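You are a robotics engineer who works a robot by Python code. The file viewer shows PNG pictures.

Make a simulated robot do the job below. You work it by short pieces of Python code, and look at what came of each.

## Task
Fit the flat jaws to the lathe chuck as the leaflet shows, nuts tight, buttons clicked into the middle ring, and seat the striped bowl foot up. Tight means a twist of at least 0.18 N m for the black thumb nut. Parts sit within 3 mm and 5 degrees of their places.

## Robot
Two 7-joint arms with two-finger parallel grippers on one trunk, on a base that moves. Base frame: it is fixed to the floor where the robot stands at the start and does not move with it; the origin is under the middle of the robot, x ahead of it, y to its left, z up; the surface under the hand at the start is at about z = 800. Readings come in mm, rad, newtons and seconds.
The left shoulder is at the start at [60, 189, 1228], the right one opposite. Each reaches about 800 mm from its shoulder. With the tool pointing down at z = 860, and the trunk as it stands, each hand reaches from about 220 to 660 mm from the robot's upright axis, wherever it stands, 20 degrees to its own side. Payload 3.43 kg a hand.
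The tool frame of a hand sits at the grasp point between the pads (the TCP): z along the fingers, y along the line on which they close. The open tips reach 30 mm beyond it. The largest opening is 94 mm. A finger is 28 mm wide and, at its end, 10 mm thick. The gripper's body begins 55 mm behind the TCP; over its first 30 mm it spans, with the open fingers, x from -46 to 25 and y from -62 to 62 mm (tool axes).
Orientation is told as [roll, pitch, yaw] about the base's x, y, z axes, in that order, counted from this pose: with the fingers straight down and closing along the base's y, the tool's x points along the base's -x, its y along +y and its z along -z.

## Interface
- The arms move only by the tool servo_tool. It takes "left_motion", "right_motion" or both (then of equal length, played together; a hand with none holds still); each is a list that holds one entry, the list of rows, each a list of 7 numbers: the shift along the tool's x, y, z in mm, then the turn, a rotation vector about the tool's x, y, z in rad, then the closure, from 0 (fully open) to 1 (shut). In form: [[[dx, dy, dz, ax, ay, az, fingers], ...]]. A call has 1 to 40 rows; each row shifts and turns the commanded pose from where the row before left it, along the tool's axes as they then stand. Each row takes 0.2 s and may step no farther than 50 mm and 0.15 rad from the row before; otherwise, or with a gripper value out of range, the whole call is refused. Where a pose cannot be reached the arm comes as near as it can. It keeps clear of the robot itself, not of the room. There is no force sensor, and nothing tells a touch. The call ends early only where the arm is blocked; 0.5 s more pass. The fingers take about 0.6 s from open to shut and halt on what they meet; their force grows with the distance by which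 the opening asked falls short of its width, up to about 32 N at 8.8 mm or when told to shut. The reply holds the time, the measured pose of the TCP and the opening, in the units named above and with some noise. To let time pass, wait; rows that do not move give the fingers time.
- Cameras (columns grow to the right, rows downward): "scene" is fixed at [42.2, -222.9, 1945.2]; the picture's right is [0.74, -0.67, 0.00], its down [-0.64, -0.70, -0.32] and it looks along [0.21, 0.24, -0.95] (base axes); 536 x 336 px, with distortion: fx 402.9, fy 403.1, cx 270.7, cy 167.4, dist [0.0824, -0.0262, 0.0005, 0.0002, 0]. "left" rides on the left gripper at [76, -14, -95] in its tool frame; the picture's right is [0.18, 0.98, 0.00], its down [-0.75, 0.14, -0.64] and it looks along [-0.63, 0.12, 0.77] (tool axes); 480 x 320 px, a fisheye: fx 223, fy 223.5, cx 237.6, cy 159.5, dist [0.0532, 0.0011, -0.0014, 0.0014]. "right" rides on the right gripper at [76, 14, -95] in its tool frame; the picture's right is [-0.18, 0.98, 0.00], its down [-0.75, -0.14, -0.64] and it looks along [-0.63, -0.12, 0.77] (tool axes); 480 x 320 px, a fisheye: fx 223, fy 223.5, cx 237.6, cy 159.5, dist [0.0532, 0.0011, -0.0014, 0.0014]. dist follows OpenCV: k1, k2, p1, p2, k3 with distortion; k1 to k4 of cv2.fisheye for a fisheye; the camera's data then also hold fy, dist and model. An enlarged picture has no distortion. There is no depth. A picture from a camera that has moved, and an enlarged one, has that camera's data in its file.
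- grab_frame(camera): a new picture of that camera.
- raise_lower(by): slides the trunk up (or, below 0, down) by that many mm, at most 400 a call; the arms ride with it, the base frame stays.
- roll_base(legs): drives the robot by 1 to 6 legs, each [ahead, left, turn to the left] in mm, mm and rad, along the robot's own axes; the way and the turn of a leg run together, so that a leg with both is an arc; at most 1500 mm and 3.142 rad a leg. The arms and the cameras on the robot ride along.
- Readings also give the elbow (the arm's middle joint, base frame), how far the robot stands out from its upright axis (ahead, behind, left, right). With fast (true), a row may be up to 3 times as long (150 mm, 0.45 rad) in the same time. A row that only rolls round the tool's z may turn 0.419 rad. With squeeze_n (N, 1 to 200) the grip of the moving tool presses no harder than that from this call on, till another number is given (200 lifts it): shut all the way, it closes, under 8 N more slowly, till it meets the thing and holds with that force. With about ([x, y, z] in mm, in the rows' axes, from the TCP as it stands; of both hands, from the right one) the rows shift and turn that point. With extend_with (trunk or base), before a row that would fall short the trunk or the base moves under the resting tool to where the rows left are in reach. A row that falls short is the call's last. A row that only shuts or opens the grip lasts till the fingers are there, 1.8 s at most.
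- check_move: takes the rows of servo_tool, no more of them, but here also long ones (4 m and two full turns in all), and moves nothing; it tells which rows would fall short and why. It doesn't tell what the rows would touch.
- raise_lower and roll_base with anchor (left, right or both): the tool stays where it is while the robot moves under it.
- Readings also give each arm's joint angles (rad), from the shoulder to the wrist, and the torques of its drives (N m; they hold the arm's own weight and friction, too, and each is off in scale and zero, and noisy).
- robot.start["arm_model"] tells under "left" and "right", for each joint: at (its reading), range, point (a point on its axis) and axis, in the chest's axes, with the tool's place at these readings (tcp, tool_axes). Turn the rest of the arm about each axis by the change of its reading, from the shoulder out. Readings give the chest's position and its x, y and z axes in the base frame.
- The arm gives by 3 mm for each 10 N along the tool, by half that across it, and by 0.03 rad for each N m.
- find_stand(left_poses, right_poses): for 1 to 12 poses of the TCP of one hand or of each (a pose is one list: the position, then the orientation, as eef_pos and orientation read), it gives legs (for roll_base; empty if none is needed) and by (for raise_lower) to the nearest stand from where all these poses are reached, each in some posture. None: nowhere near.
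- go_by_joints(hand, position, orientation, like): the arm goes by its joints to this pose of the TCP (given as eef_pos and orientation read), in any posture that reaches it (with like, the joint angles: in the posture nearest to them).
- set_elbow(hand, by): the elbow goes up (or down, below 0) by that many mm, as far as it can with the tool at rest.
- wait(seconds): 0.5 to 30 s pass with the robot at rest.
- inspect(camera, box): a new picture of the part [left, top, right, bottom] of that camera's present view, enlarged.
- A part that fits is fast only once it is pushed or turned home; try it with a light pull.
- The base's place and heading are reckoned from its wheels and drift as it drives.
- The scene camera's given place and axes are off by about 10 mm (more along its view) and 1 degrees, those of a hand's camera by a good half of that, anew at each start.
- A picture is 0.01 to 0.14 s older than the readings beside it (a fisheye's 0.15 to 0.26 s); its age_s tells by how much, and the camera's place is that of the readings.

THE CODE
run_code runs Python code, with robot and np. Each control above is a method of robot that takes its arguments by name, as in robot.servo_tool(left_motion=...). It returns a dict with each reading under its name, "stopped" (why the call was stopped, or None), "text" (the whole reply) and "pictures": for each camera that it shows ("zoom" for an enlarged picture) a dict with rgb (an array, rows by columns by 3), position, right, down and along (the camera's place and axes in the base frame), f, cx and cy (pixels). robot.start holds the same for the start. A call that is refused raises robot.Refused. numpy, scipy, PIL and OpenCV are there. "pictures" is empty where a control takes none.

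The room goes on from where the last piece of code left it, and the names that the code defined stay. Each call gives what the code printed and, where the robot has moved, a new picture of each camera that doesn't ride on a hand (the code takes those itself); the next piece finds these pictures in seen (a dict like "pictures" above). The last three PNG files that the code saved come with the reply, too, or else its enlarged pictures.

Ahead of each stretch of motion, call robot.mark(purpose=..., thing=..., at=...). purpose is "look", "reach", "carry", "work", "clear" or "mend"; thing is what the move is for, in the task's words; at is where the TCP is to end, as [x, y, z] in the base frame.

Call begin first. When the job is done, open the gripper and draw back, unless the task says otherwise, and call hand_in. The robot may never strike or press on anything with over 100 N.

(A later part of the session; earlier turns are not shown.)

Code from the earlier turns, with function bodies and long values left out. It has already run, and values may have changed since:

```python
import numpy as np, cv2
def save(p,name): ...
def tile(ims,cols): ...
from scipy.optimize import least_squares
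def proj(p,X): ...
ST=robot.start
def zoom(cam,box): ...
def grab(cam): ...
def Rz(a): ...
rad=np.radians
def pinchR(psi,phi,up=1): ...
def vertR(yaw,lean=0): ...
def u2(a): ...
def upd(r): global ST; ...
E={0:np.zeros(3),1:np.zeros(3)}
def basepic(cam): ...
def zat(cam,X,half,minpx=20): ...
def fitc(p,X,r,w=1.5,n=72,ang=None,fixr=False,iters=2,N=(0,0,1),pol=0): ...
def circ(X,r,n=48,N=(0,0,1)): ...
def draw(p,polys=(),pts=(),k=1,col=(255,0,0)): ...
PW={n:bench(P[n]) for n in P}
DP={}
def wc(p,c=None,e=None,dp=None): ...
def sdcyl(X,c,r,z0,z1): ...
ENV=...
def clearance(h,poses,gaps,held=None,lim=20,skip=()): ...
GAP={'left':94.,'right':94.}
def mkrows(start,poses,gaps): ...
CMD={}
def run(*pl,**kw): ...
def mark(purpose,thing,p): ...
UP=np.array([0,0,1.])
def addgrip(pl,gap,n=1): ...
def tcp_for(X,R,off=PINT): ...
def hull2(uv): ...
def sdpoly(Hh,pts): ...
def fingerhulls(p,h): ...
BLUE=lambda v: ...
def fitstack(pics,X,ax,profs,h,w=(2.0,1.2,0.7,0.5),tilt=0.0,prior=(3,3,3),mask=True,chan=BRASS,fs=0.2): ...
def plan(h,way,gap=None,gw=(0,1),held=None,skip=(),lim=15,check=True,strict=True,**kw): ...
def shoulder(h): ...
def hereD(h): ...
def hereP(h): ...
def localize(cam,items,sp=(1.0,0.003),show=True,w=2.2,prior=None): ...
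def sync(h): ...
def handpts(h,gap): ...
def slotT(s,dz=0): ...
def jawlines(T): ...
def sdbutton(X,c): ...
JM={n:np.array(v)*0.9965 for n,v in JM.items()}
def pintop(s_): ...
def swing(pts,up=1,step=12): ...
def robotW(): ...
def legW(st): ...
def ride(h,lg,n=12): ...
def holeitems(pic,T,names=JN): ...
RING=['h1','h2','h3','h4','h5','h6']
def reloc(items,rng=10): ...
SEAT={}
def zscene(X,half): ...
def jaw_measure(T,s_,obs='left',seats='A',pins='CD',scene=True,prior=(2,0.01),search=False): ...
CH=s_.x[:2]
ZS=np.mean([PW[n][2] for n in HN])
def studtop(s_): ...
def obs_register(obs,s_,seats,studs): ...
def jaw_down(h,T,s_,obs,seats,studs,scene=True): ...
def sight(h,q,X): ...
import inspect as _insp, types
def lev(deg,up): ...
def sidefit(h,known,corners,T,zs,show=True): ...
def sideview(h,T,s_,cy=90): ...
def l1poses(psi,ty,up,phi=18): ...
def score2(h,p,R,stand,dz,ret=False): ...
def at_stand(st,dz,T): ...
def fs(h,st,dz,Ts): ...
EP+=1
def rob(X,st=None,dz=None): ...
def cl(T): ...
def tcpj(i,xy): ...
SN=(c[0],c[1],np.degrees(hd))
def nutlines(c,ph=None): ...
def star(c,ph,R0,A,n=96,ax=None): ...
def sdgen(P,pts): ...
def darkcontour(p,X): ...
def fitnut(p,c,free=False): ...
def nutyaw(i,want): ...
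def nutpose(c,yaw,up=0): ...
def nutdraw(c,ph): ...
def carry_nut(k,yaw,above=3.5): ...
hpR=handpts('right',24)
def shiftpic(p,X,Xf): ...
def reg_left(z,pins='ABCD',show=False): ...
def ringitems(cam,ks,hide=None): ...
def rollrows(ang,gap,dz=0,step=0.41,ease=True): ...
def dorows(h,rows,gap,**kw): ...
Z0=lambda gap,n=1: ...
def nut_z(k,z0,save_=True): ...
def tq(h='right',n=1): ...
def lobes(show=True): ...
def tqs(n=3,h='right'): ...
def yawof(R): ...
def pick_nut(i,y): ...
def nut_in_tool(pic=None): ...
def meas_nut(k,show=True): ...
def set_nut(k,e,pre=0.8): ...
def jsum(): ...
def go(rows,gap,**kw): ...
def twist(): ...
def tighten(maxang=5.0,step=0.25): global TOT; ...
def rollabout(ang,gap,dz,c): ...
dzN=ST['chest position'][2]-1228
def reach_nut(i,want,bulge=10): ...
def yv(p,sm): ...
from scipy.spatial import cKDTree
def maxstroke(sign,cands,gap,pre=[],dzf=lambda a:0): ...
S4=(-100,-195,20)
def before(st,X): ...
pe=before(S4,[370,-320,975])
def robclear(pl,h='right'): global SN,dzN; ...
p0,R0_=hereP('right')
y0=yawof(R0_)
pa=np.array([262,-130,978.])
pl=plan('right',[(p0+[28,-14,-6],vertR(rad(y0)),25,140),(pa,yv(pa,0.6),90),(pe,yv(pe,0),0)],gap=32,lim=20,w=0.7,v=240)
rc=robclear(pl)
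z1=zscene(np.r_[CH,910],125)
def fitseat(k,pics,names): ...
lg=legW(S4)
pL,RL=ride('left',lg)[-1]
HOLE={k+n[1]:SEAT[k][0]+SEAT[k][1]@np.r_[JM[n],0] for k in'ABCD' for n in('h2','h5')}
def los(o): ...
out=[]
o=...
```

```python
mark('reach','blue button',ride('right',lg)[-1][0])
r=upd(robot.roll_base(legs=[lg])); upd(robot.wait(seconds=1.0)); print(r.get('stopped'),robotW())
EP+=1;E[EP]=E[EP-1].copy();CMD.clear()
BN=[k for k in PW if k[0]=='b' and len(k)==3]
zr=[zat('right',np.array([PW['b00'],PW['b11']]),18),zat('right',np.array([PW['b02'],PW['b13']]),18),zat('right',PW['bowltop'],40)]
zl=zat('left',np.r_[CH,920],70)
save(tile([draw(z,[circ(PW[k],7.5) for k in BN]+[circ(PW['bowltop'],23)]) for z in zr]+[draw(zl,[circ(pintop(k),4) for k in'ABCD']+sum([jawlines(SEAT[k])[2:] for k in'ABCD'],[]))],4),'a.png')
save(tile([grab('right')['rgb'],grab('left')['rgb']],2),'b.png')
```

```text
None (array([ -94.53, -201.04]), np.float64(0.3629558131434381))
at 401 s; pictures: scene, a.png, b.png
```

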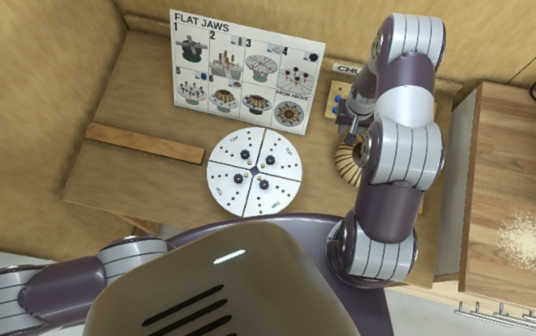

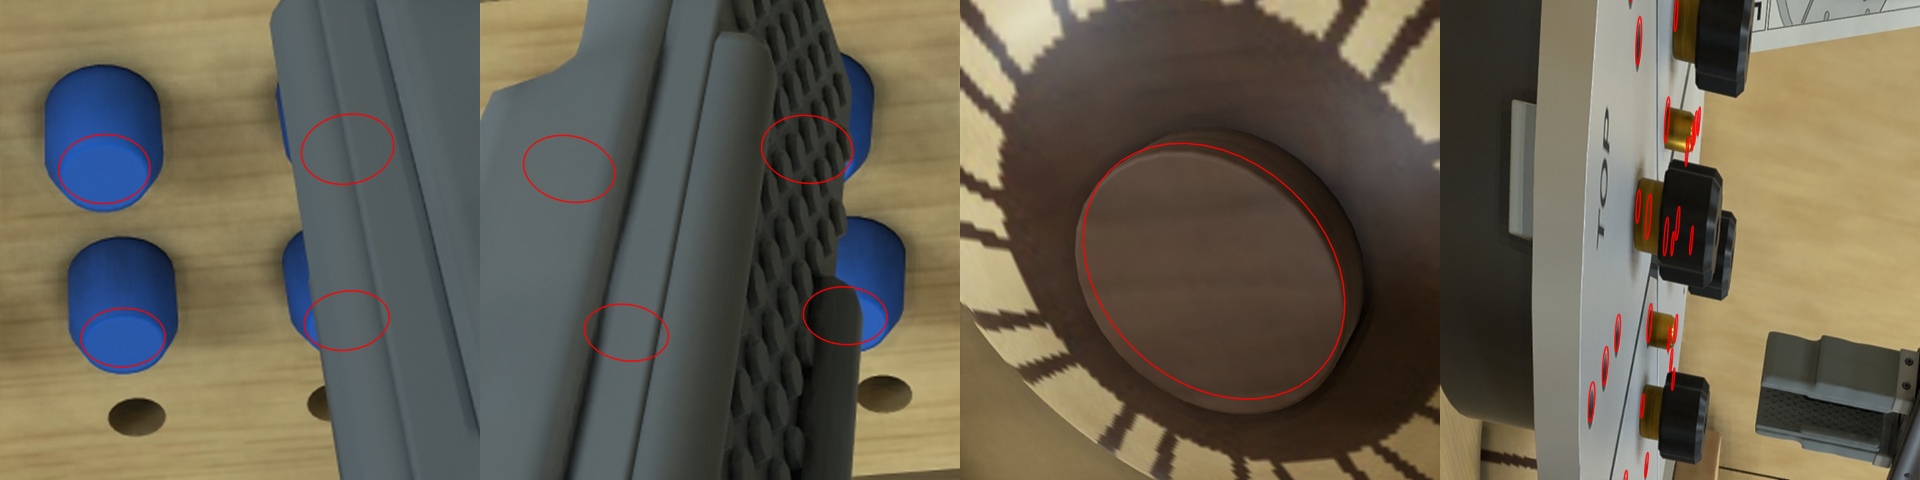

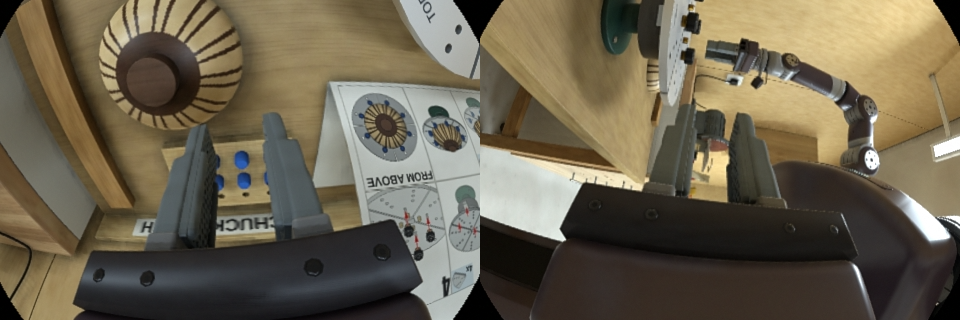

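```python
for k in'ABCD': SEAT[k]=fitseat(k,[zscene(SEAT[k][0]+SEAT[k][1]@[88,0,0],52)],RING)
HOLE={k+n[1]:SEAT[k][0]+SEAT[k][1]@np.r_[JM[n],0] for k in'ABCD' for n in('h2','h5')}; print(HOLE)
zA=zat('right',np.array([SEAT['A'][0]+SEAT['A'][1]@np.r_[JM[n],0] for n in('h1','h2')]),10)
for n in('b01','b11'): print(fitc(zr[0],PW[n],7.5,2.0,iters=3))
items=holeitems(zA,SEAT['A'],['h1','h2'])+[(zr[0],PW[n],7.2) for n in('b01','b11')]
zlc=zat('left',np.array([SEAT['C'][0]+SEAT['C'][1]@np.r_[JM[n],0] for n in('h1','h2','h3')]),8); items+=holeitems(zlc,SEAT['C'],['h1','h2','h3'])
reloc(items,rng=5)
save(tile([draw(z,[circ(PW[k],7.2) for k in BN]+[circ(PW['bowltop'],23)]+sum([jawlines(SEAT[k])[2:] for k in'ABCD'],[])) for z in (zr[0],zr[2],zA,zlc)],4),'a.png')
```

```text
A 6 [-0.25 -0.57] -0.28 maxres 0.05
B 6 [-0.03 -0.64] -0.0 maxres 0.03
C 6 [ 0.03 -0.59] 0.01 maxres 0.03
D 6 [0.27 0.31] 0.02 maxres 0.07
{'A2': array([ 306.99, -129.27,  909.91]), 'A5': array([ 254.69, -180.5 ,  909.91]), 'B2': array([ 181.93, -179.37,  909.91]), 'B5': array([ 130.43, -127.32,  909.91]), 'C2': array([131.66, -54.15, 909.91]), 'C5': array([183.7 ,  -2.65, 909.91]), 'D2': array([256.48,  -3.06, 909.91]), 'D5': array([307.99, -55.09, 909.91])}
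(array([ 494.1 , -319.95,  837.43]), np.float64(7.653225176633714), np.float64(0.09575868480013135), np.float64(0.9166666666666666))
(array([ 534.16, -319.66,  837.46]), np.float64(7.4910978172714415), np.float64(0.0699035616849998), np.float64(0.9166666666666666))
coarse [-1. -1.] E [0.56 2.15] -0.6518042768072152 n 4 maxres px 0.19 {('left', 400.9): array([ 0.54, -0.21,  0.27]), ('right', 400.9): array([ 1.33, -0.66, -0.71])}
at 401 s; pictures: a.png
```

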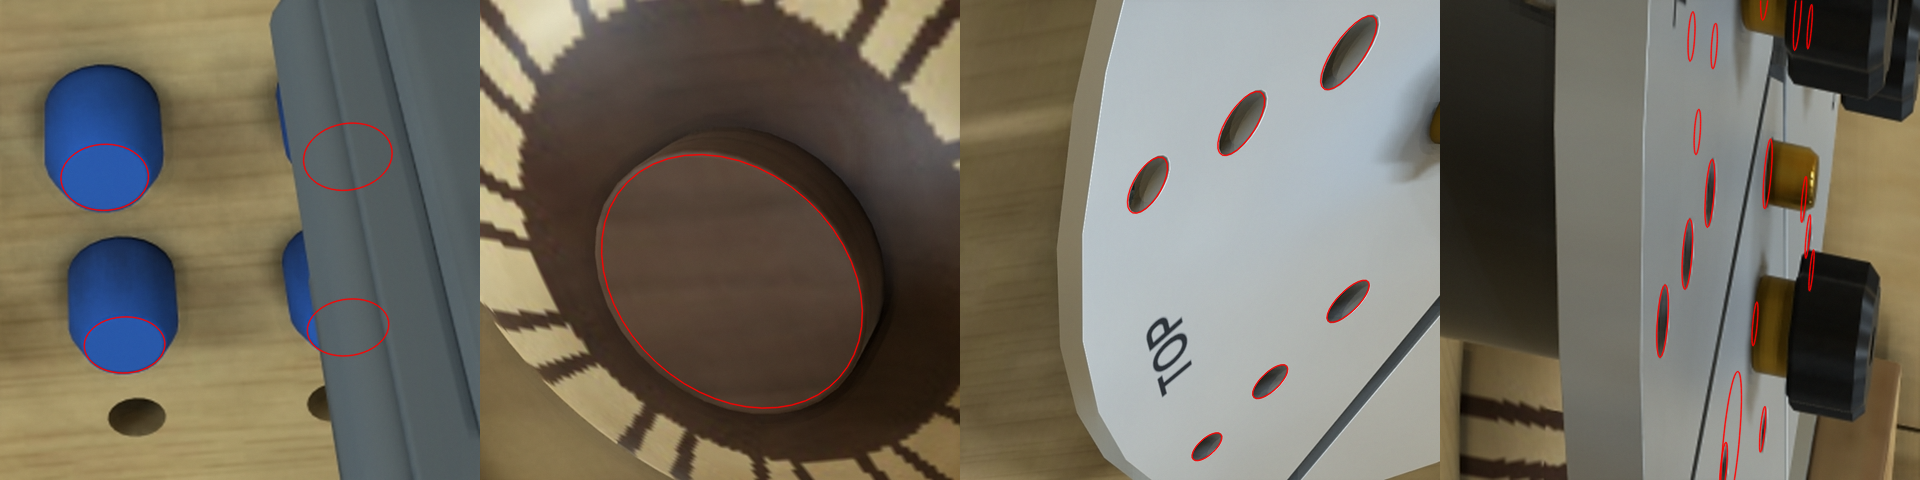

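```python
CMD['right']=hereD('right'); CMD['left']=hereP('left'); GAP['right']=32
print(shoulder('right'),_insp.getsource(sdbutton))
for n in BN: ENV[n]=(lambda c:(lambda X:sdcyl(X,c,10,820.5,837.5)))(PW[n].copy())
RP_=ENV.pop('rackparts')
BTIP=13.0
def btnpose(c,yaw,up=0): R=vertR(rad(yaw)); return tcp_for(np.array(c)+(up-BTIP)*UP,R),R
Th=btnpose(PW['b00'],4,18)
pl=plan('right',[(Th[0]+[-8,-2,40],Th[1],40),(*Th,0,100)],gap=30,lim=20); print(robclear(pl))
mark('reach','blue button',btnpose(PW['b00'],4)[0]); addgrip(pl,30,3); run(pl)
z=zat('right',PW['b00']-6*UP,20); z2=zat('right',np.array([PW['b01'],PW['b11']]),16)
ob=localize('right',[(z,PW['b00'],7.4),(z2,PW['b01'],7.4),(z2,PW['b11'],7.4)],sp=(1.5,0.001),w=2.5)
def btnlines(c): return [circ(c,7.4),circ(c-4*UP,10),circ(c-17*UP,10)]
save(tile([draw(z,btnlines(PW['b00'])),draw(z2,btnlines(PW['b01'])+btnlines(PW['b11'])),grab('right')['rgb']],3),'a.png')
```

```text
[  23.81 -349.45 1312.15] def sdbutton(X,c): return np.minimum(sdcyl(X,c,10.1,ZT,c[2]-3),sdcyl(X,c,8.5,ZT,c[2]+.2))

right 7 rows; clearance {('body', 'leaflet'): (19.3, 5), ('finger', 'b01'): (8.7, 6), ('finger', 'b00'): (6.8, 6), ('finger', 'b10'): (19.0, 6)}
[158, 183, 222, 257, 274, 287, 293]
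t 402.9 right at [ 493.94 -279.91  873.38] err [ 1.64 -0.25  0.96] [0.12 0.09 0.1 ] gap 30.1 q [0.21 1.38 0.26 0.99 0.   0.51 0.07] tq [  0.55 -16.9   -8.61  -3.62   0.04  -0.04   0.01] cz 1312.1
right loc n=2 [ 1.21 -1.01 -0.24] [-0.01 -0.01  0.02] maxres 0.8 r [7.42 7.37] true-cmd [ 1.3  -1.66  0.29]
at 403 s; pictures: scene, a.png
```

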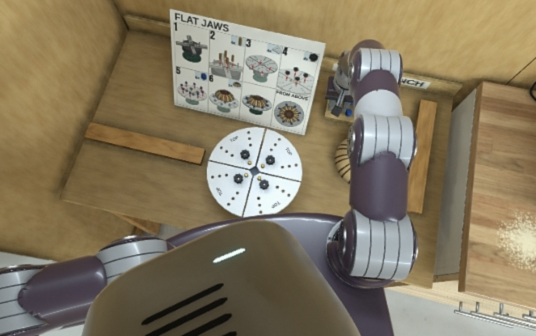

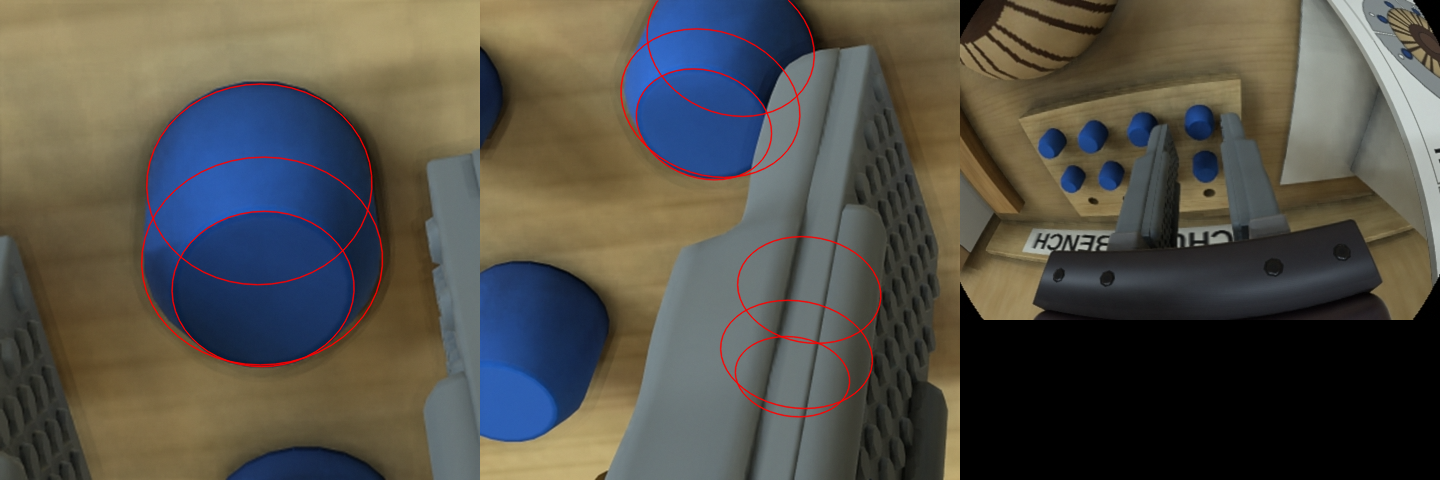

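```python
BLEFT=set(BN)
def visible(cam,X,r_,margin_=2.0):
    b=basepic(cam); q=wc(b); uv=proj(q,circ(X,r_+margin_,12))
    if not((uv[:,0]>15)&(uv[:,0]<465)&(uv[:,1]>6)&(uv[:,1]<222)).all(): return False
    return all(sdpoly(H_,uv).min()>0 for H_ in fingerhulls(b,cam))
def locrack(show=True):
    items=[]
    for n in BN:
        X,r_=(PW[n],7.42) if n in BLEFT else (np.r_[PW[n][:2],820.5],RHR)
        if r_ and visible('right',X,r_): items.append((zat('right',X,13),X,r_))
    return localize('right',items,sp=(1.5,0.0015),w=2.3,show=show)
RHR=None
ob=locrack()
BTNP=[[(0,7.42),(-5.5,10),(-17,10)]]
z=zat('right',PW['b00']-6*UP,20); Xc,a,ims,inl=fitstack([z],PW['b00'],UP,BTNP,'right',w=(1.2,0.8,0.5),chan=BLUE); print(Xc-PW['b00'],inl)
def pick_btn(n,yaw):
    Tg=btnpose(PW[n],yaw); sync('right'); pl=plan('right',[(Tg[0]+10*UP,Tg[1],6),(*Tg,0,60)],check=False); addgrip(pl,0,2); run(pl,squeeze_n=200)
    assert 18<ST['right_finger_gap']<20.6
pick_btn('b00',4); BLEFT.discard('b00'); RHR=None; ob=locrack()
p,R=hereD('right'); z2=zat('right',PW['b00']-6*UP,20); Xf,rr,rms,inl=fitc(z2,PW['b00'],7.42,1.5,iters=3); print('top in tool',R.T@(Xf-p),Xf-PW['b00'],rr,inl)
save(tile([ims[0],draw(z2,[circ(Xf,7.42),circ(Xf-5.5*UP,10),circ(Xf-17*UP,10)]),z2['rgb']],3),'a.png')
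```

```text
right loc n=6 [ 0.82 -1.24  0.36] [0.   0.   0.06] maxres 2.1 r [7.46 7.47 7.46 7.47 7.45 7.46] true-cmd [ 0.84 -1.62  0.89]
[-0.71  0.1   0.92] 1.0
t 404.6 right at [ 490.97 -278.68  854.17] err [-1.32  0.98 -0.25] [0.09 0.19 0.17] gap 18.4 q [0.21 1.44 0.25 0.94 0.   0.51 0.07] tq [  0.61 -16.37  -8.62  -3.74   0.03   0.    -0.03] cz 1312.1
right loc n=5 [-0.21 -1.35  0.25] [ 0.02 -0.01  0.03] maxres 2.0 r [7.45 7.48 7.46 7.45 7.46] true-cmd [-1.69 -0.44  0.11]
top in tool [-1.86 -0.1  17.1 ] [ 0.1  -0.02  0.  ] 7.462450952164217 0.7361111111111112
at 405 s; pictures: scene, a.png
```

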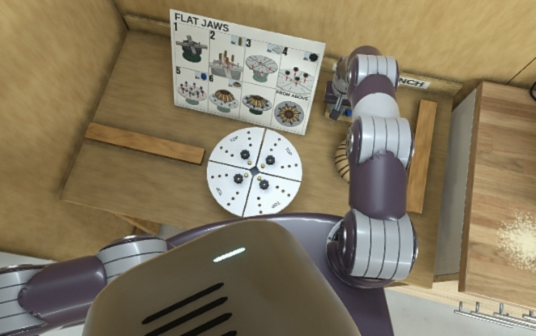

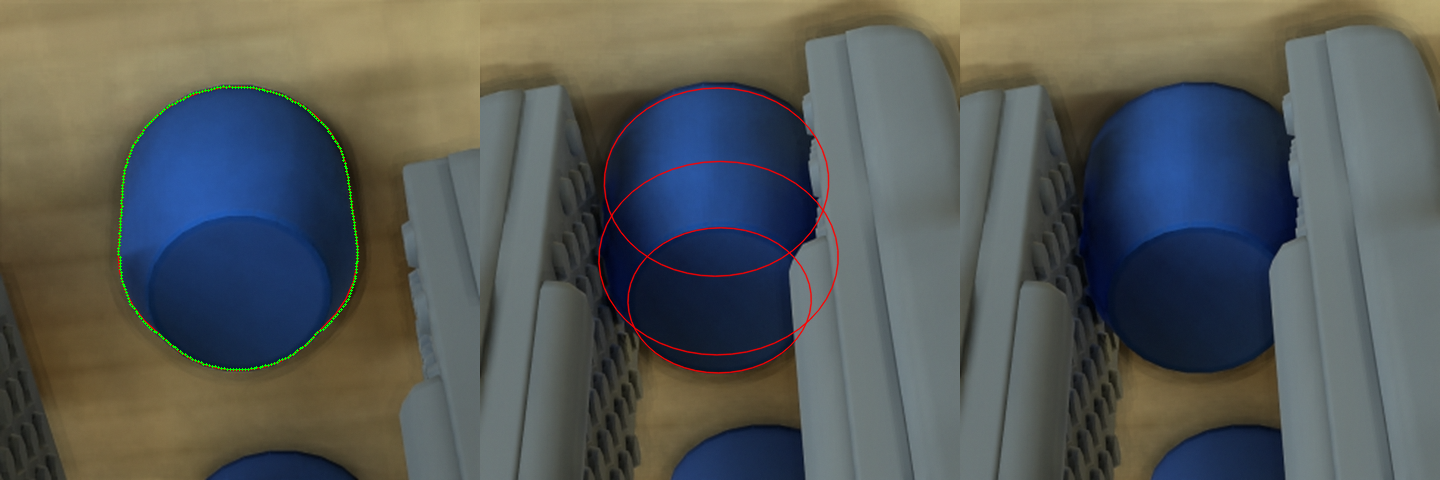

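```python
ENV.pop('b00'); BT=np.array([-1.86,-0.1,17.1]); STEM=20.
def btnpts(): return np.concatenate([circ(BT+[0,0,z],r_,12) for z,r_ in[(0,7.4),(6,10),(17.3,10),(17.3+STEM,4)]])
def btn_target(n,yaw,above):
    R=vertR(rad(yaw)); return HOLE[n]+(above+17.3)*UP-R@BT,R
p0,R0_=CMD['right']; Tt=btn_target('C2',95,23)
way=[(p0+28*UP,R0_,10,70),(p0+[-15,0,70],R0_,40,170),(np.array([330,-225,995.]),vertR(rad(45)),100),(Tt[0]+26*UP,vertR(rad(93)),22),(*Tt,0,80)]
pl=plan('right',way,held=btnpts(),lim=15,w=0.7,v=250,skip=('rack',)); rc=robclear(pl); print(rc); assert min(rc)>8
pL,RL=hereP('left'); kd=cKDTree(np.concatenate(list(handpts('left',26).values()))@RL.T+pL); print('to left',kd.query(np.concatenate(list(hpR.values()))@Tt[1].T+Tt[0])[0].min())
mark('carry','blue button',btn_target('C2',95,0)[0]); addgrip(pl,0,3); run(pl)
zl_=zat('left',HOLE['C2']+16*UP,18); zr_=zat('right',HOLE['C2']+24*UP,26)
p,R=hereP('right'); c=p+R@BT
L=[circ(c,7.42),circ(c-5.5*UP,10),circ(c-17.3*UP,10),circ(c-27.3*UP,4),circ(HOLE['C2'],4.25)]
save(tile([draw(zl_,L),zl_['rgb'],draw(zr_,L),grab('right')['rgb']],4),'a.png')
```

```text
right 18 rows; clearance {('finger', 'b01'): (11.4, 0), ('held', 'table'): (8.5, 0), ('held', 'nutA'): (12.1, 11), ('held', 'jawC'): (3.0, 17)}
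[296, 291, 282, 263, 238, 213, 186, 161, 139, 120, 103, 89, 76, 65, 56, 52, 53, 56]
to left 83.53793312907729
t 408.9 right at [130.45 -54.13 968.78] err [-1.27  1.88  1.47] [0.06 0.07 0.12] gap 18.4 q [-0.87  0.69  0.63  1.77  0.03  0.05 -0.46] tq [  0.66 -11.7   -6.85  -2.05   0.02   0.1    0.03] cz 1313.3
at 409 s; pictures: scene, a.png
```

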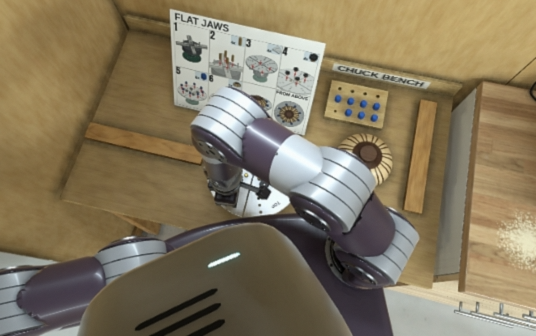

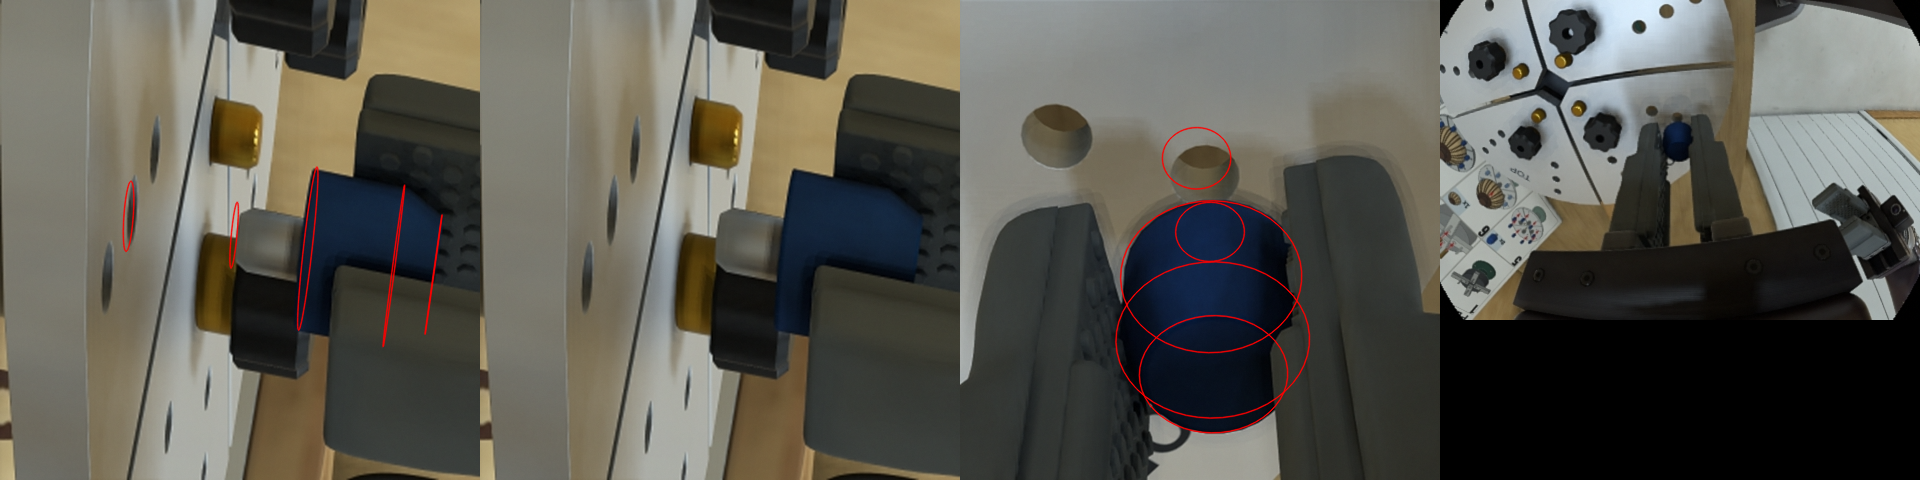

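```python
STEM=9.3; PLACED=[]
def occl(cam,X,r_):
    q=wc(basepic(cam)); uv=proj(q,circ(X,r_+1.5,10)); Hs=[hull2(proj(q,np.r_[circ(studtop(k)+7*UP,13.5,12),circ(studtop(k)-14*UP,9,12),circ(studtop(k)-7*UP,13.5,12)])) for k in'ABCD']
    Hs+=[hull2(proj(q,np.r_[circ(HOLE[n],10.2,12),circ(HOLE[n]+17.5*UP,10.2,12)])) for n in PLACED]
    if cam=='right' and GAP['right']==0:
        p,R=hereD('right'); Hs.append(hull2(proj(q,btnpts()@R.T+p)))
    return any(sdpoly(H_,uv).min()<0 for H_ in Hs)
def ringitems2(cam='right'):
    items=[]; b=wc(basepic(cam))
    for k in'ABCD':
        for ns in(['h1','h2','h3'],['h4','h5','h6']):
            ok=[]
            for n in ns:
                X=SEAT[k][0]+SEAT[k][1]@np.r_[JM[n],0]; d=X-b['position']; d/=np.linalg.norm(d)
                if d@b['along']>0.55 and -d[2]>0.5 and visible(cam,X,4.25,1.5) and not occl(cam,X,4.25): ok.append((n,X))
            if ok: items+=holeitems(zat(cam,np.array([X for n,X in ok]),9),SEAT[k],[n for n,X in ok])
    return items
def locring(show=True):
    it=ringitems2(); ob=localize('right',it,sp=(1.5,0.002),w=2.8,show=False); key=('right',ST['time_s'])
    return localize('right',it,sp=(1.5,0.002),w=1.2,show=show,prior=DP[key].copy())
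def btn_top():
    "top of the held button, at the depth noted at the pick"
    p,R=hereD('right'); c=p+R@BT; z=zat('right',c+R@[0,0,8],20); Xf,rr,rms,inl=fitc(z,c,7.45,1.5,iters=3); return Xf,R.T@(Xf-p),rr,z
def side_btn(n,Xb):
    "Xb: head's underside. Offsets across the left camera's view and in height"
    zl_=zat('left',HOLE[n]+10*UP,20); k=n[0]; ns=['h1','h2','h3'] if n[1]=='2' else ['h4','h5','h6']; ds=[]
    for m in ns:
        X=SEAT[k][0]+SEAT[k][1]@np.r_[JM[m],0]; q=wc(zl_); uv=proj(q,X)[0]; g=cv2.GaussianBlur(zl_['rgb'].astype(np.float32).mean(-1),(0,0),1.0)
        if not(20<uv[0]<460 and 45<uv[1]<435): continue
        inn=proj(q,np.r_[circ(X,3.4,16),circ(X,2,8)]); out=proj(q,np.r_[circ(X,5.3,24)]); 
        from scipy.ndimage import map_coordinates as mc
        best=max((mc(g,(out+[dx,dy])[:,::-1].T,order=1).mean()-mc(g,(inn+[dx,dy])[:,::-1].T,order=1).mean(),dx,dy) for dx in np.arange(-12,12.1,1) for dy in np.arange(-14,14.1,1))
        if best[0]>8: ds.append(best[1:])
    if not ds: return None,zl_['rgb']
    d=np.median(ds,0); zl_['cx']+=d[0]; zl_['cy']+=d[1]
    Xn,a,im,inl=fitstack([zl_],Xb+17.3*UP,UP,[[(0,7.42),(-5.5,10),(-17.3,10)]],'left',w=(1.8,1.0,0.6),mask=False,chan=BLUE,prior=(1,1,2))
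    v=HOLE[n]-wc(zl_)['position']; v[2]=0; v/=np.linalg.norm(v); nn=np.array([-v[1],v[0],0]); dd=Xn-17.3*UP-HOLE[n]
    print('side: across %.2f (own %.2f) z %.2f inl %.2f'%(dd@nn,(Xb-HOLE[n])@nn,dd[2],inl),ds)
    im=im[0]
    for L in[circ(Xn-(17.3+STEM)*UP,3.6),circ(Xn-18*UP,4)]+[circ(SEAT[k][0]+SEAT[k][1]@np.r_[JM[m],0],4.25) for m in ns]: cv2.polylines(im,[np.round(proj(wc(zl_),L)*16).astype(np.int32)],True,(255,0,0),1,cv2.LINE_AA,4)
    return (dd,nn),im
def meas_btn(n,side=False):
    locring(); p,R=hereD('right'); Xf,t,rr,z=btn_top(); Xb=Xf+17.3*R[:,2]; e=Xb+STEM*R[:,2]*[1,1,0]-HOLE[n]
    print('own: stem offset',e[:2],'head above jaw %.2f'%e[2],'top in tool',t,'r %.2f'%rr,'tilt',np.degrees(R[:2,2]))
    ims=[draw(z,[circ(Xf,7.45),circ(Xb,10),circ(HOLE[n],4.25)])]
    if side: s_,im=side_btn(n,Xb); ims.append(im)
    save(tile(ims,2),'a.png'); return e
e=meas_btn('C2',True)
```

```text
right loc n=10 [ 0.   -0.    0.01] [-0.01 -0.03  0.12] maxres 0.6 r [4.37 4.28 4.31 4.31 4.27 4.28 4.29 4.27 4.27 4.28] true-cmd [-0.59  0.27  0.62]
own: stem offset [-0.71  0.16] head above jaw 23.62 top in tool [-1.73 -0.02 17.1 ] r 7.45 tilt [-0.06  0.03]
side: across -0.29 (own -0.42) z 23.71 inl 0.88 [(np.float64(3.0), np.float64(-1.0)), (np.float64(3.0), np.float64(0.0)), (np.float64(4.0), np.float64(-3.0))]
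at 409 s; pictures: a.png
```

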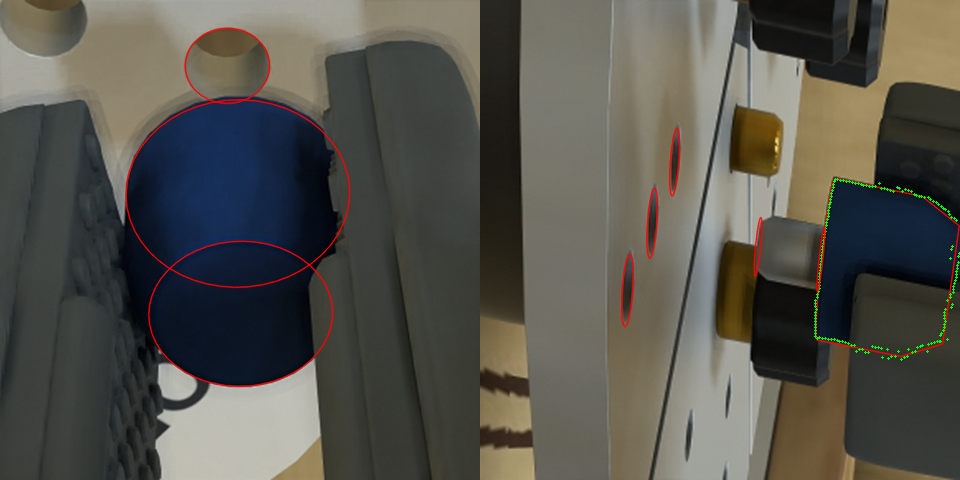

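```python
def moveby(d,n=3,settle=2,lat=0.6):
    p,R=CMD['right']; d=np.array(d,float); poses=[(p+np.r_[d[:2]*min(1,(i+1)/max(1,lat*n)),d[2]*(i+1)/n],R) for i in range(n)]
    pl=dict(h='right',rows=mkrows((p,R),poses,GAP['right']),end=poses[-1],gap=GAP['right']); addgrip(pl,GAP['right'],settle); t0=np.array(ST['right_joint torques']); run(pl); dt=np.array(ST['right_joint torques'])-t0; print('torque change',dt); return dt
moveby([-0.7*e[0],-0.7*e[1],11.5-e[2]]); e=meas_btn('C2',True)
```

```text
t 410.0 right at [130.63 -54.23 956.36] err [-1.58  1.9   1.17] [ 0.01 -0.03  0.09] gap 18.4 q [-0.87  0.72  0.64  1.74  0.03  0.04 -0.47] tq [  0.61 -12.34  -6.73  -1.13   0.05   0.08  -0.01] cz 1313.3
torque change [-0.05 -0.64  0.12  0.92  0.03 -0.02 -0.04]
right loc n=8 [ 0.01 -0.01  0.03] [-0.01  0.07  0.13] maxres 0.4 r [4.37 4.31 4.27 4.28 4.28 4.27 4.28 4.29] true-cmd [-0.8   0.47  0.88]
own: stem offset [-0.42  0.25] head above jaw 11.77 top in tool [-1.74 -0.01 17.1 ] r 7.45 tilt [-0.03  0.04]
side: across 0.06 (own -0.15) z 11.77 inl 0.94 [(np.float64(3.0), np.float64(2.0)), (np.float64(4.0), np.float64(0.0)), (np.float64(4.0), np.float64(-3.0))]
at 410 s; pictures: scene, a.png
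```

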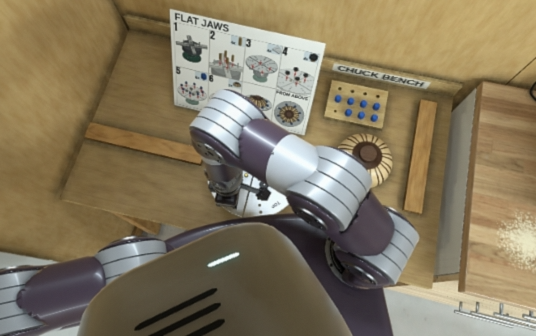

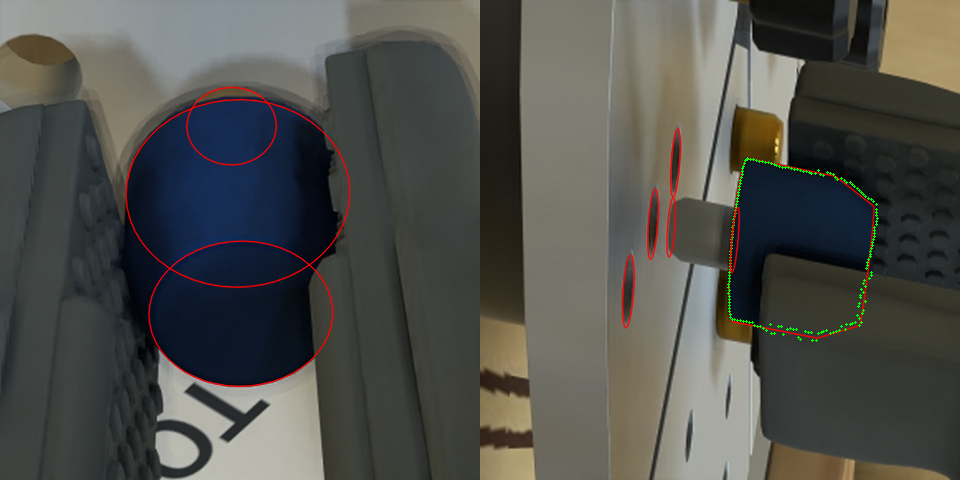

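```python
mark('work','blue button',CMD['right'][0]-e[2]*UP)
moveby([0.4,-0.2,-(e[2]+1.0)],n=6,lat=0.17); e=meas_btn('C2',True)
```

```text
t 411.7 right at [130.85 -53.57 945.36] err [-1.76  2.76  2.93] [ 0.01 -0.03  0.19] gap 18.4 q [-0.86  0.76  0.65  1.7   0.04  0.03 -0.48] tq [  0.82 -10.43  -6.79  -1.3   -0.01  -0.18   0.  ] cz 1313.4
torque change [ 0.21  1.91 -0.06 -0.17 -0.06 -0.26  0.01]
right loc n=6 [ 0.01 -0.01  0.03] [-0.02  0.05  0.04] maxres 0.2 r [4.36 4.26 4.27 4.28 4.27 4.28] true-cmd [-0.59  0.78  2.15]
own: stem offset [0.1  0.36] head above jaw 0.26 top in tool [-1.76  0.09 17.1 ] r 7.45 tilt [-0.02  0.02]
side: across 1.78 (own 0.31) z 0.52 inl 0.70 [(np.float64(1.0), np.float64(10.0)), (np.float64(-5.0), np.float64(14.0)), (np.float64(12.0), np.float64(5.0))]
at 412 s; pictures: scene, a.png
```

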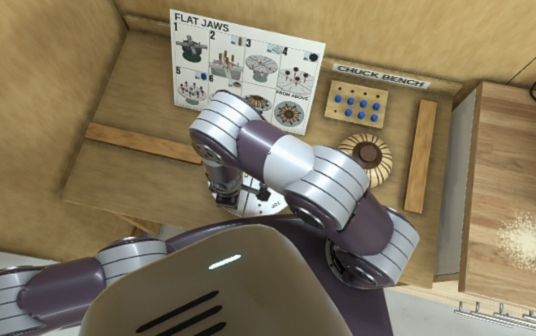

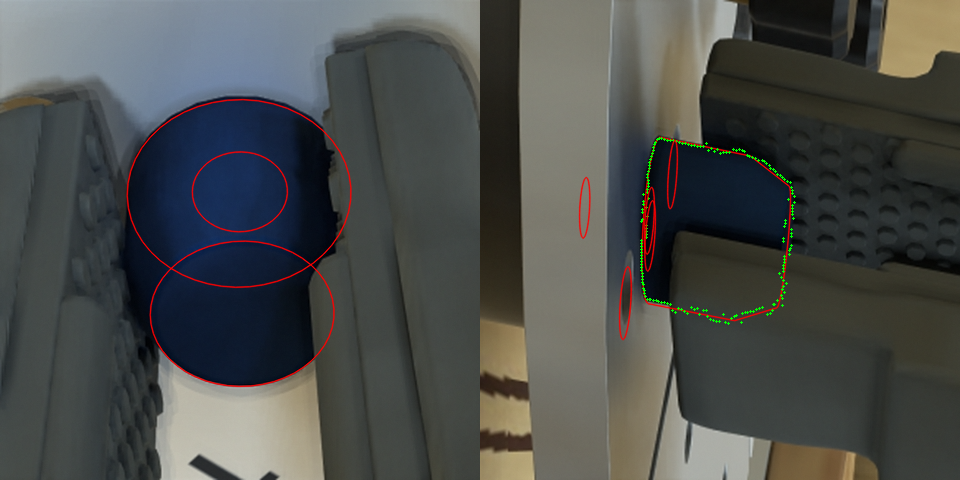

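```python
moveby([0,0,-3.0],n=2); e=meas_btn('C2',False)
zl_=zat('left',HOLE['C2']+6*UP,12); save(zl_['rgb'],'b.png')
```

```text
t 412.6 right at [130.74 -53.86 943.96] err [-1.88  2.46  4.54] [ 0.08 -0.11  0.17] gap 18.1 q [-0.86  0.76  0.65  1.7   0.04  0.02 -0.48] tq [ 0.16 -9.13 -5.23 -1.83  0.03 -0.29  0.05] cz 1313.3
torque change [-0.66  1.3   1.56 -0.53  0.04 -0.11  0.05]
right loc n=6 [ 0.01 -0.01  0.05] [-0.01  0.09  0.1 ] maxres 0.2 r [4.37 4.25 4.27 4.28 4.28 4.28] true-cmd [-0.71  0.76  4.6 ]
own: stem offset [0.14 0.78] head above jaw -0.28 top in tool [-2.1  -0.06 17.1 ] r 7.49 tilt [0.03 0.12]
at 413 s; pictures: scene, a.png, b.png
```

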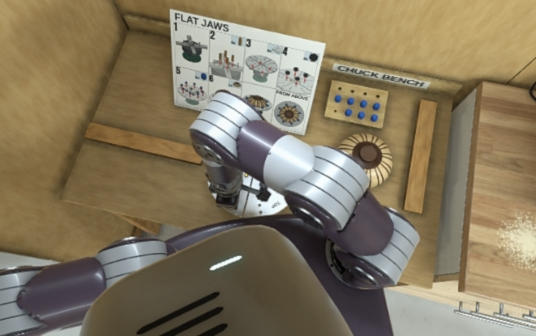

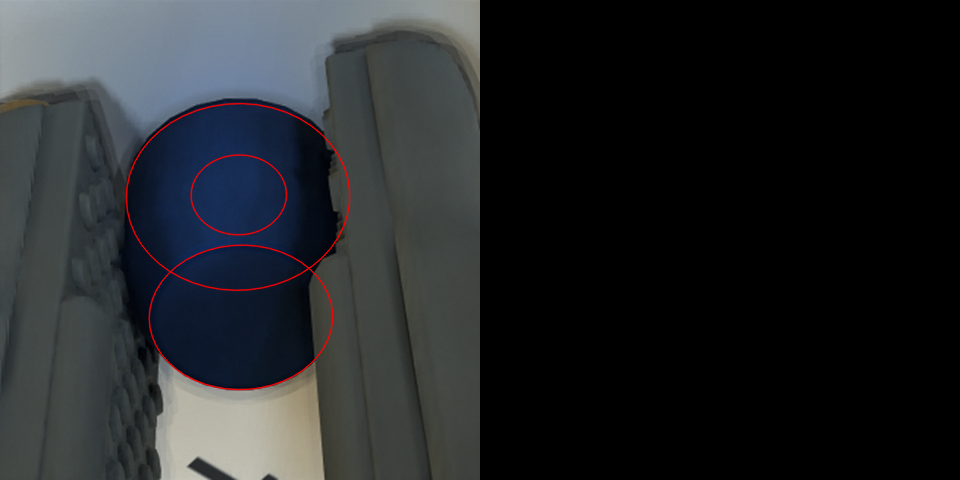

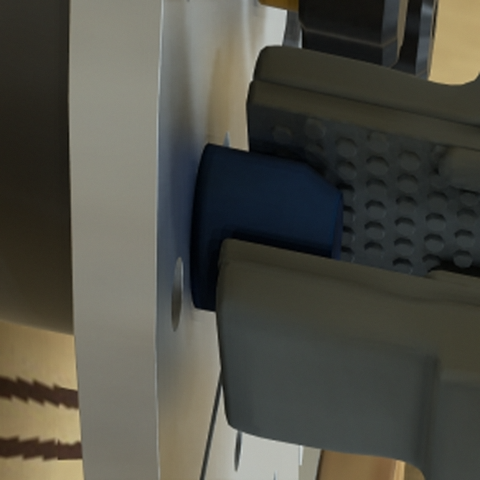

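```python
moveby([0,0,5.6],n=3); e=meas_btn('C2',False)
zl2=zat('left',HOLE['C2']+6*UP,12); save(tile([zl_['rgb'],zl2['rgb']],2),'b.png')
```

```text
t 413.7 right at [130.9  -53.81 943.67] err [-1.71  2.51 -1.36] [ 0.02 -0.05  0.15] gap 18.1 q [-0.86  0.76  0.66  1.7   0.05  0.02 -0.49] tq [  0.82 -12.98  -8.15  -2.1    0.04   0.06   0.01] cz 1313.7
torque change [ 0.66 -3.85 -2.92 -0.27  0.01  0.35 -0.04]
right loc n=6 [ 0.01 -0.01  0.05] [-0.03  0.07  0.1 ] maxres 0.2 r [4.36 4.27 4.27 4.27 4.28 4.28] true-cmd [-0.57  0.86 -1.5 ]
own: stem offset [0.19 1.17] head above jaw -0.79 top in tool [-2.47 -0.04 17.1 ] r 7.51 tilt [-0.02  0.03]
at 414 s; pictures: scene, a.png, b.png
```

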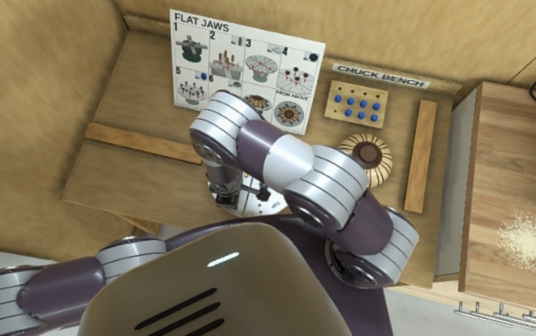

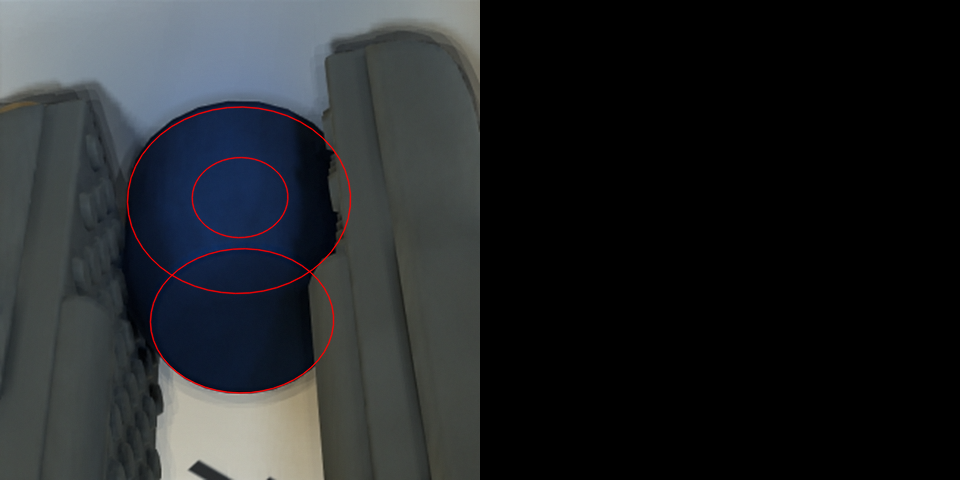

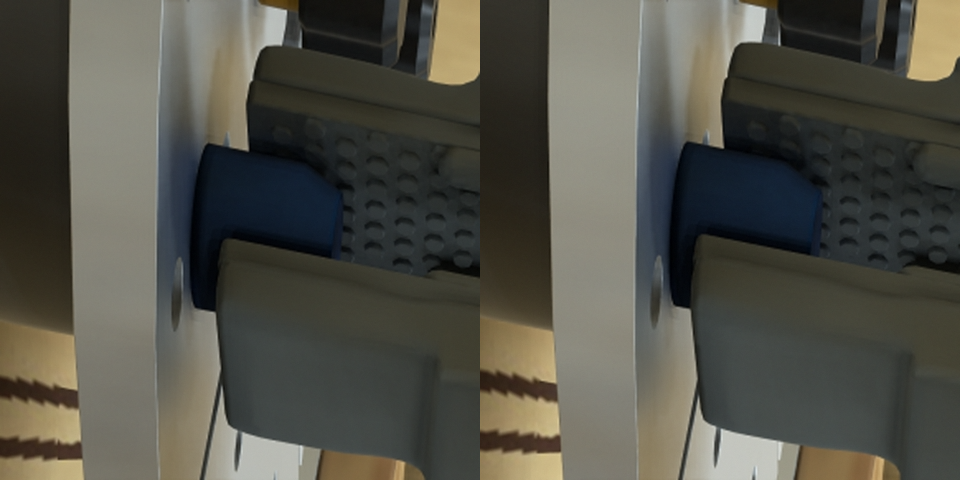

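```python
moveby([0,0,1.8],n=2); e=meas_btn('C2',False)
zl2=zat('left',HOLE['C2']+6*UP,12); save(tile([zl_['rgb'],zl2['rgb']],2),'b.png')
```

```text
t 414.6 right at [130.99 -54.   947.41] err [-1.62  2.33  0.58] [0.02 0.04 0.16] gap 18.1 q [-0.86  0.75  0.66  1.71  0.05  0.02 -0.49] tq [  0.44 -11.4   -6.75  -0.87  -0.02   0.     0.04] cz 1313.8
torque change [-0.38  1.58  1.4   1.23 -0.06 -0.06  0.03]
right loc n=6 [ 0.01 -0.01 -0.04] [0.07 0.05 0.06] maxres 0.3 r [4.37 4.27 4.26 4.27 4.27 4.28] true-cmd [-0.85  0.19  0.33]
own: stem offset [-0.04  0.53] head above jaw 2.85 top in tool [-2.44 -0.1  17.1 ] r 7.51 tilt [-0.04  0.1 ]
at 415 s; pictures: scene, a.png, b.png
```

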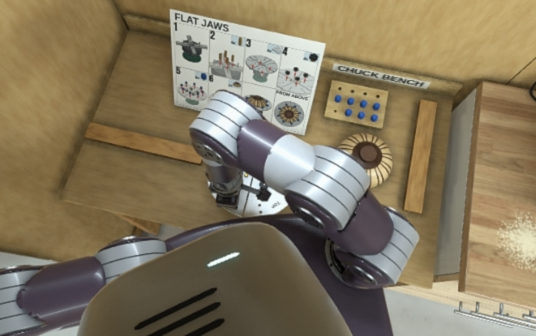

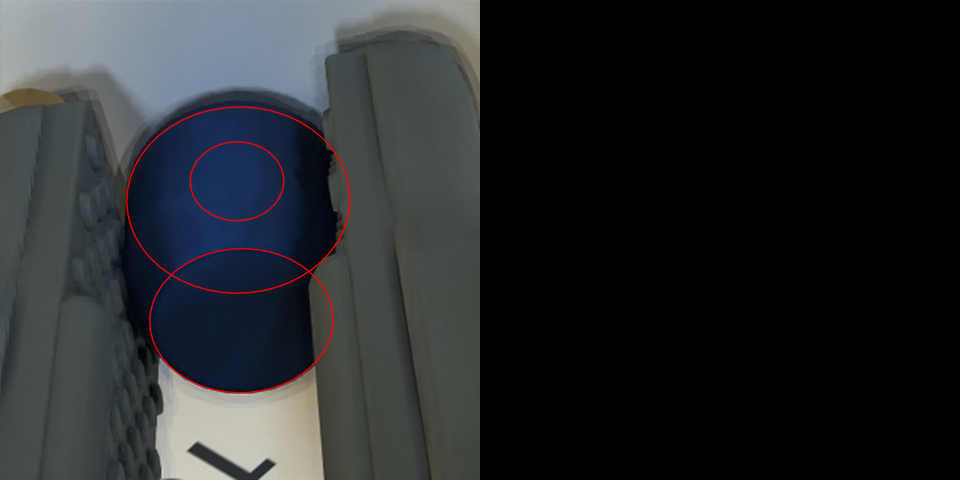

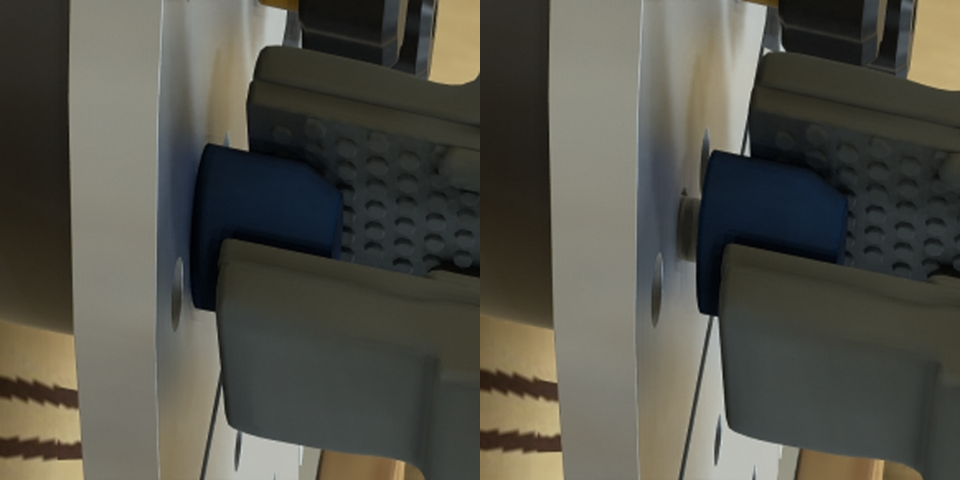

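```python
BT=np.array([-1.76,-0.05,16.1]); e=meas_btn('C2',True)
def crop(z,k=3): return cv2.resize(z['rgb'][110:350,150:390],None,fx=k,fy=k,interpolation=cv2.INTER_CUBIC)
g_=lambda im:(255*(im/255.)**0.6).astype(np.uint8)
save(tile([g_(crop(zl_)),g_(crop(zl2))],2),'b.png')
```

```text
right loc n=6 [ 0.01 -0.01 -0.04] [0.07 0.05 0.06] maxres 0.2 r [4.37 4.26 4.27 4.28 4.27 4.28] true-cmd [-0.85  0.19  0.32]
own: stem offset [-0.1  -0.26] head above jaw 3.83 top in tool [-1.66  0.02 16.1 ] r 7.43 tilt [-0.03  0.1 ]
side: across 0.32 (own -0.25) z 2.78 inl 0.88 [(np.float64(2.0), np.float64(3.0)), (np.float64(10.0), np.float64(-2.0)), (np.float64(12.0), np.float64(9.0))]
at 415 s; pictures: a.png, b.png
```

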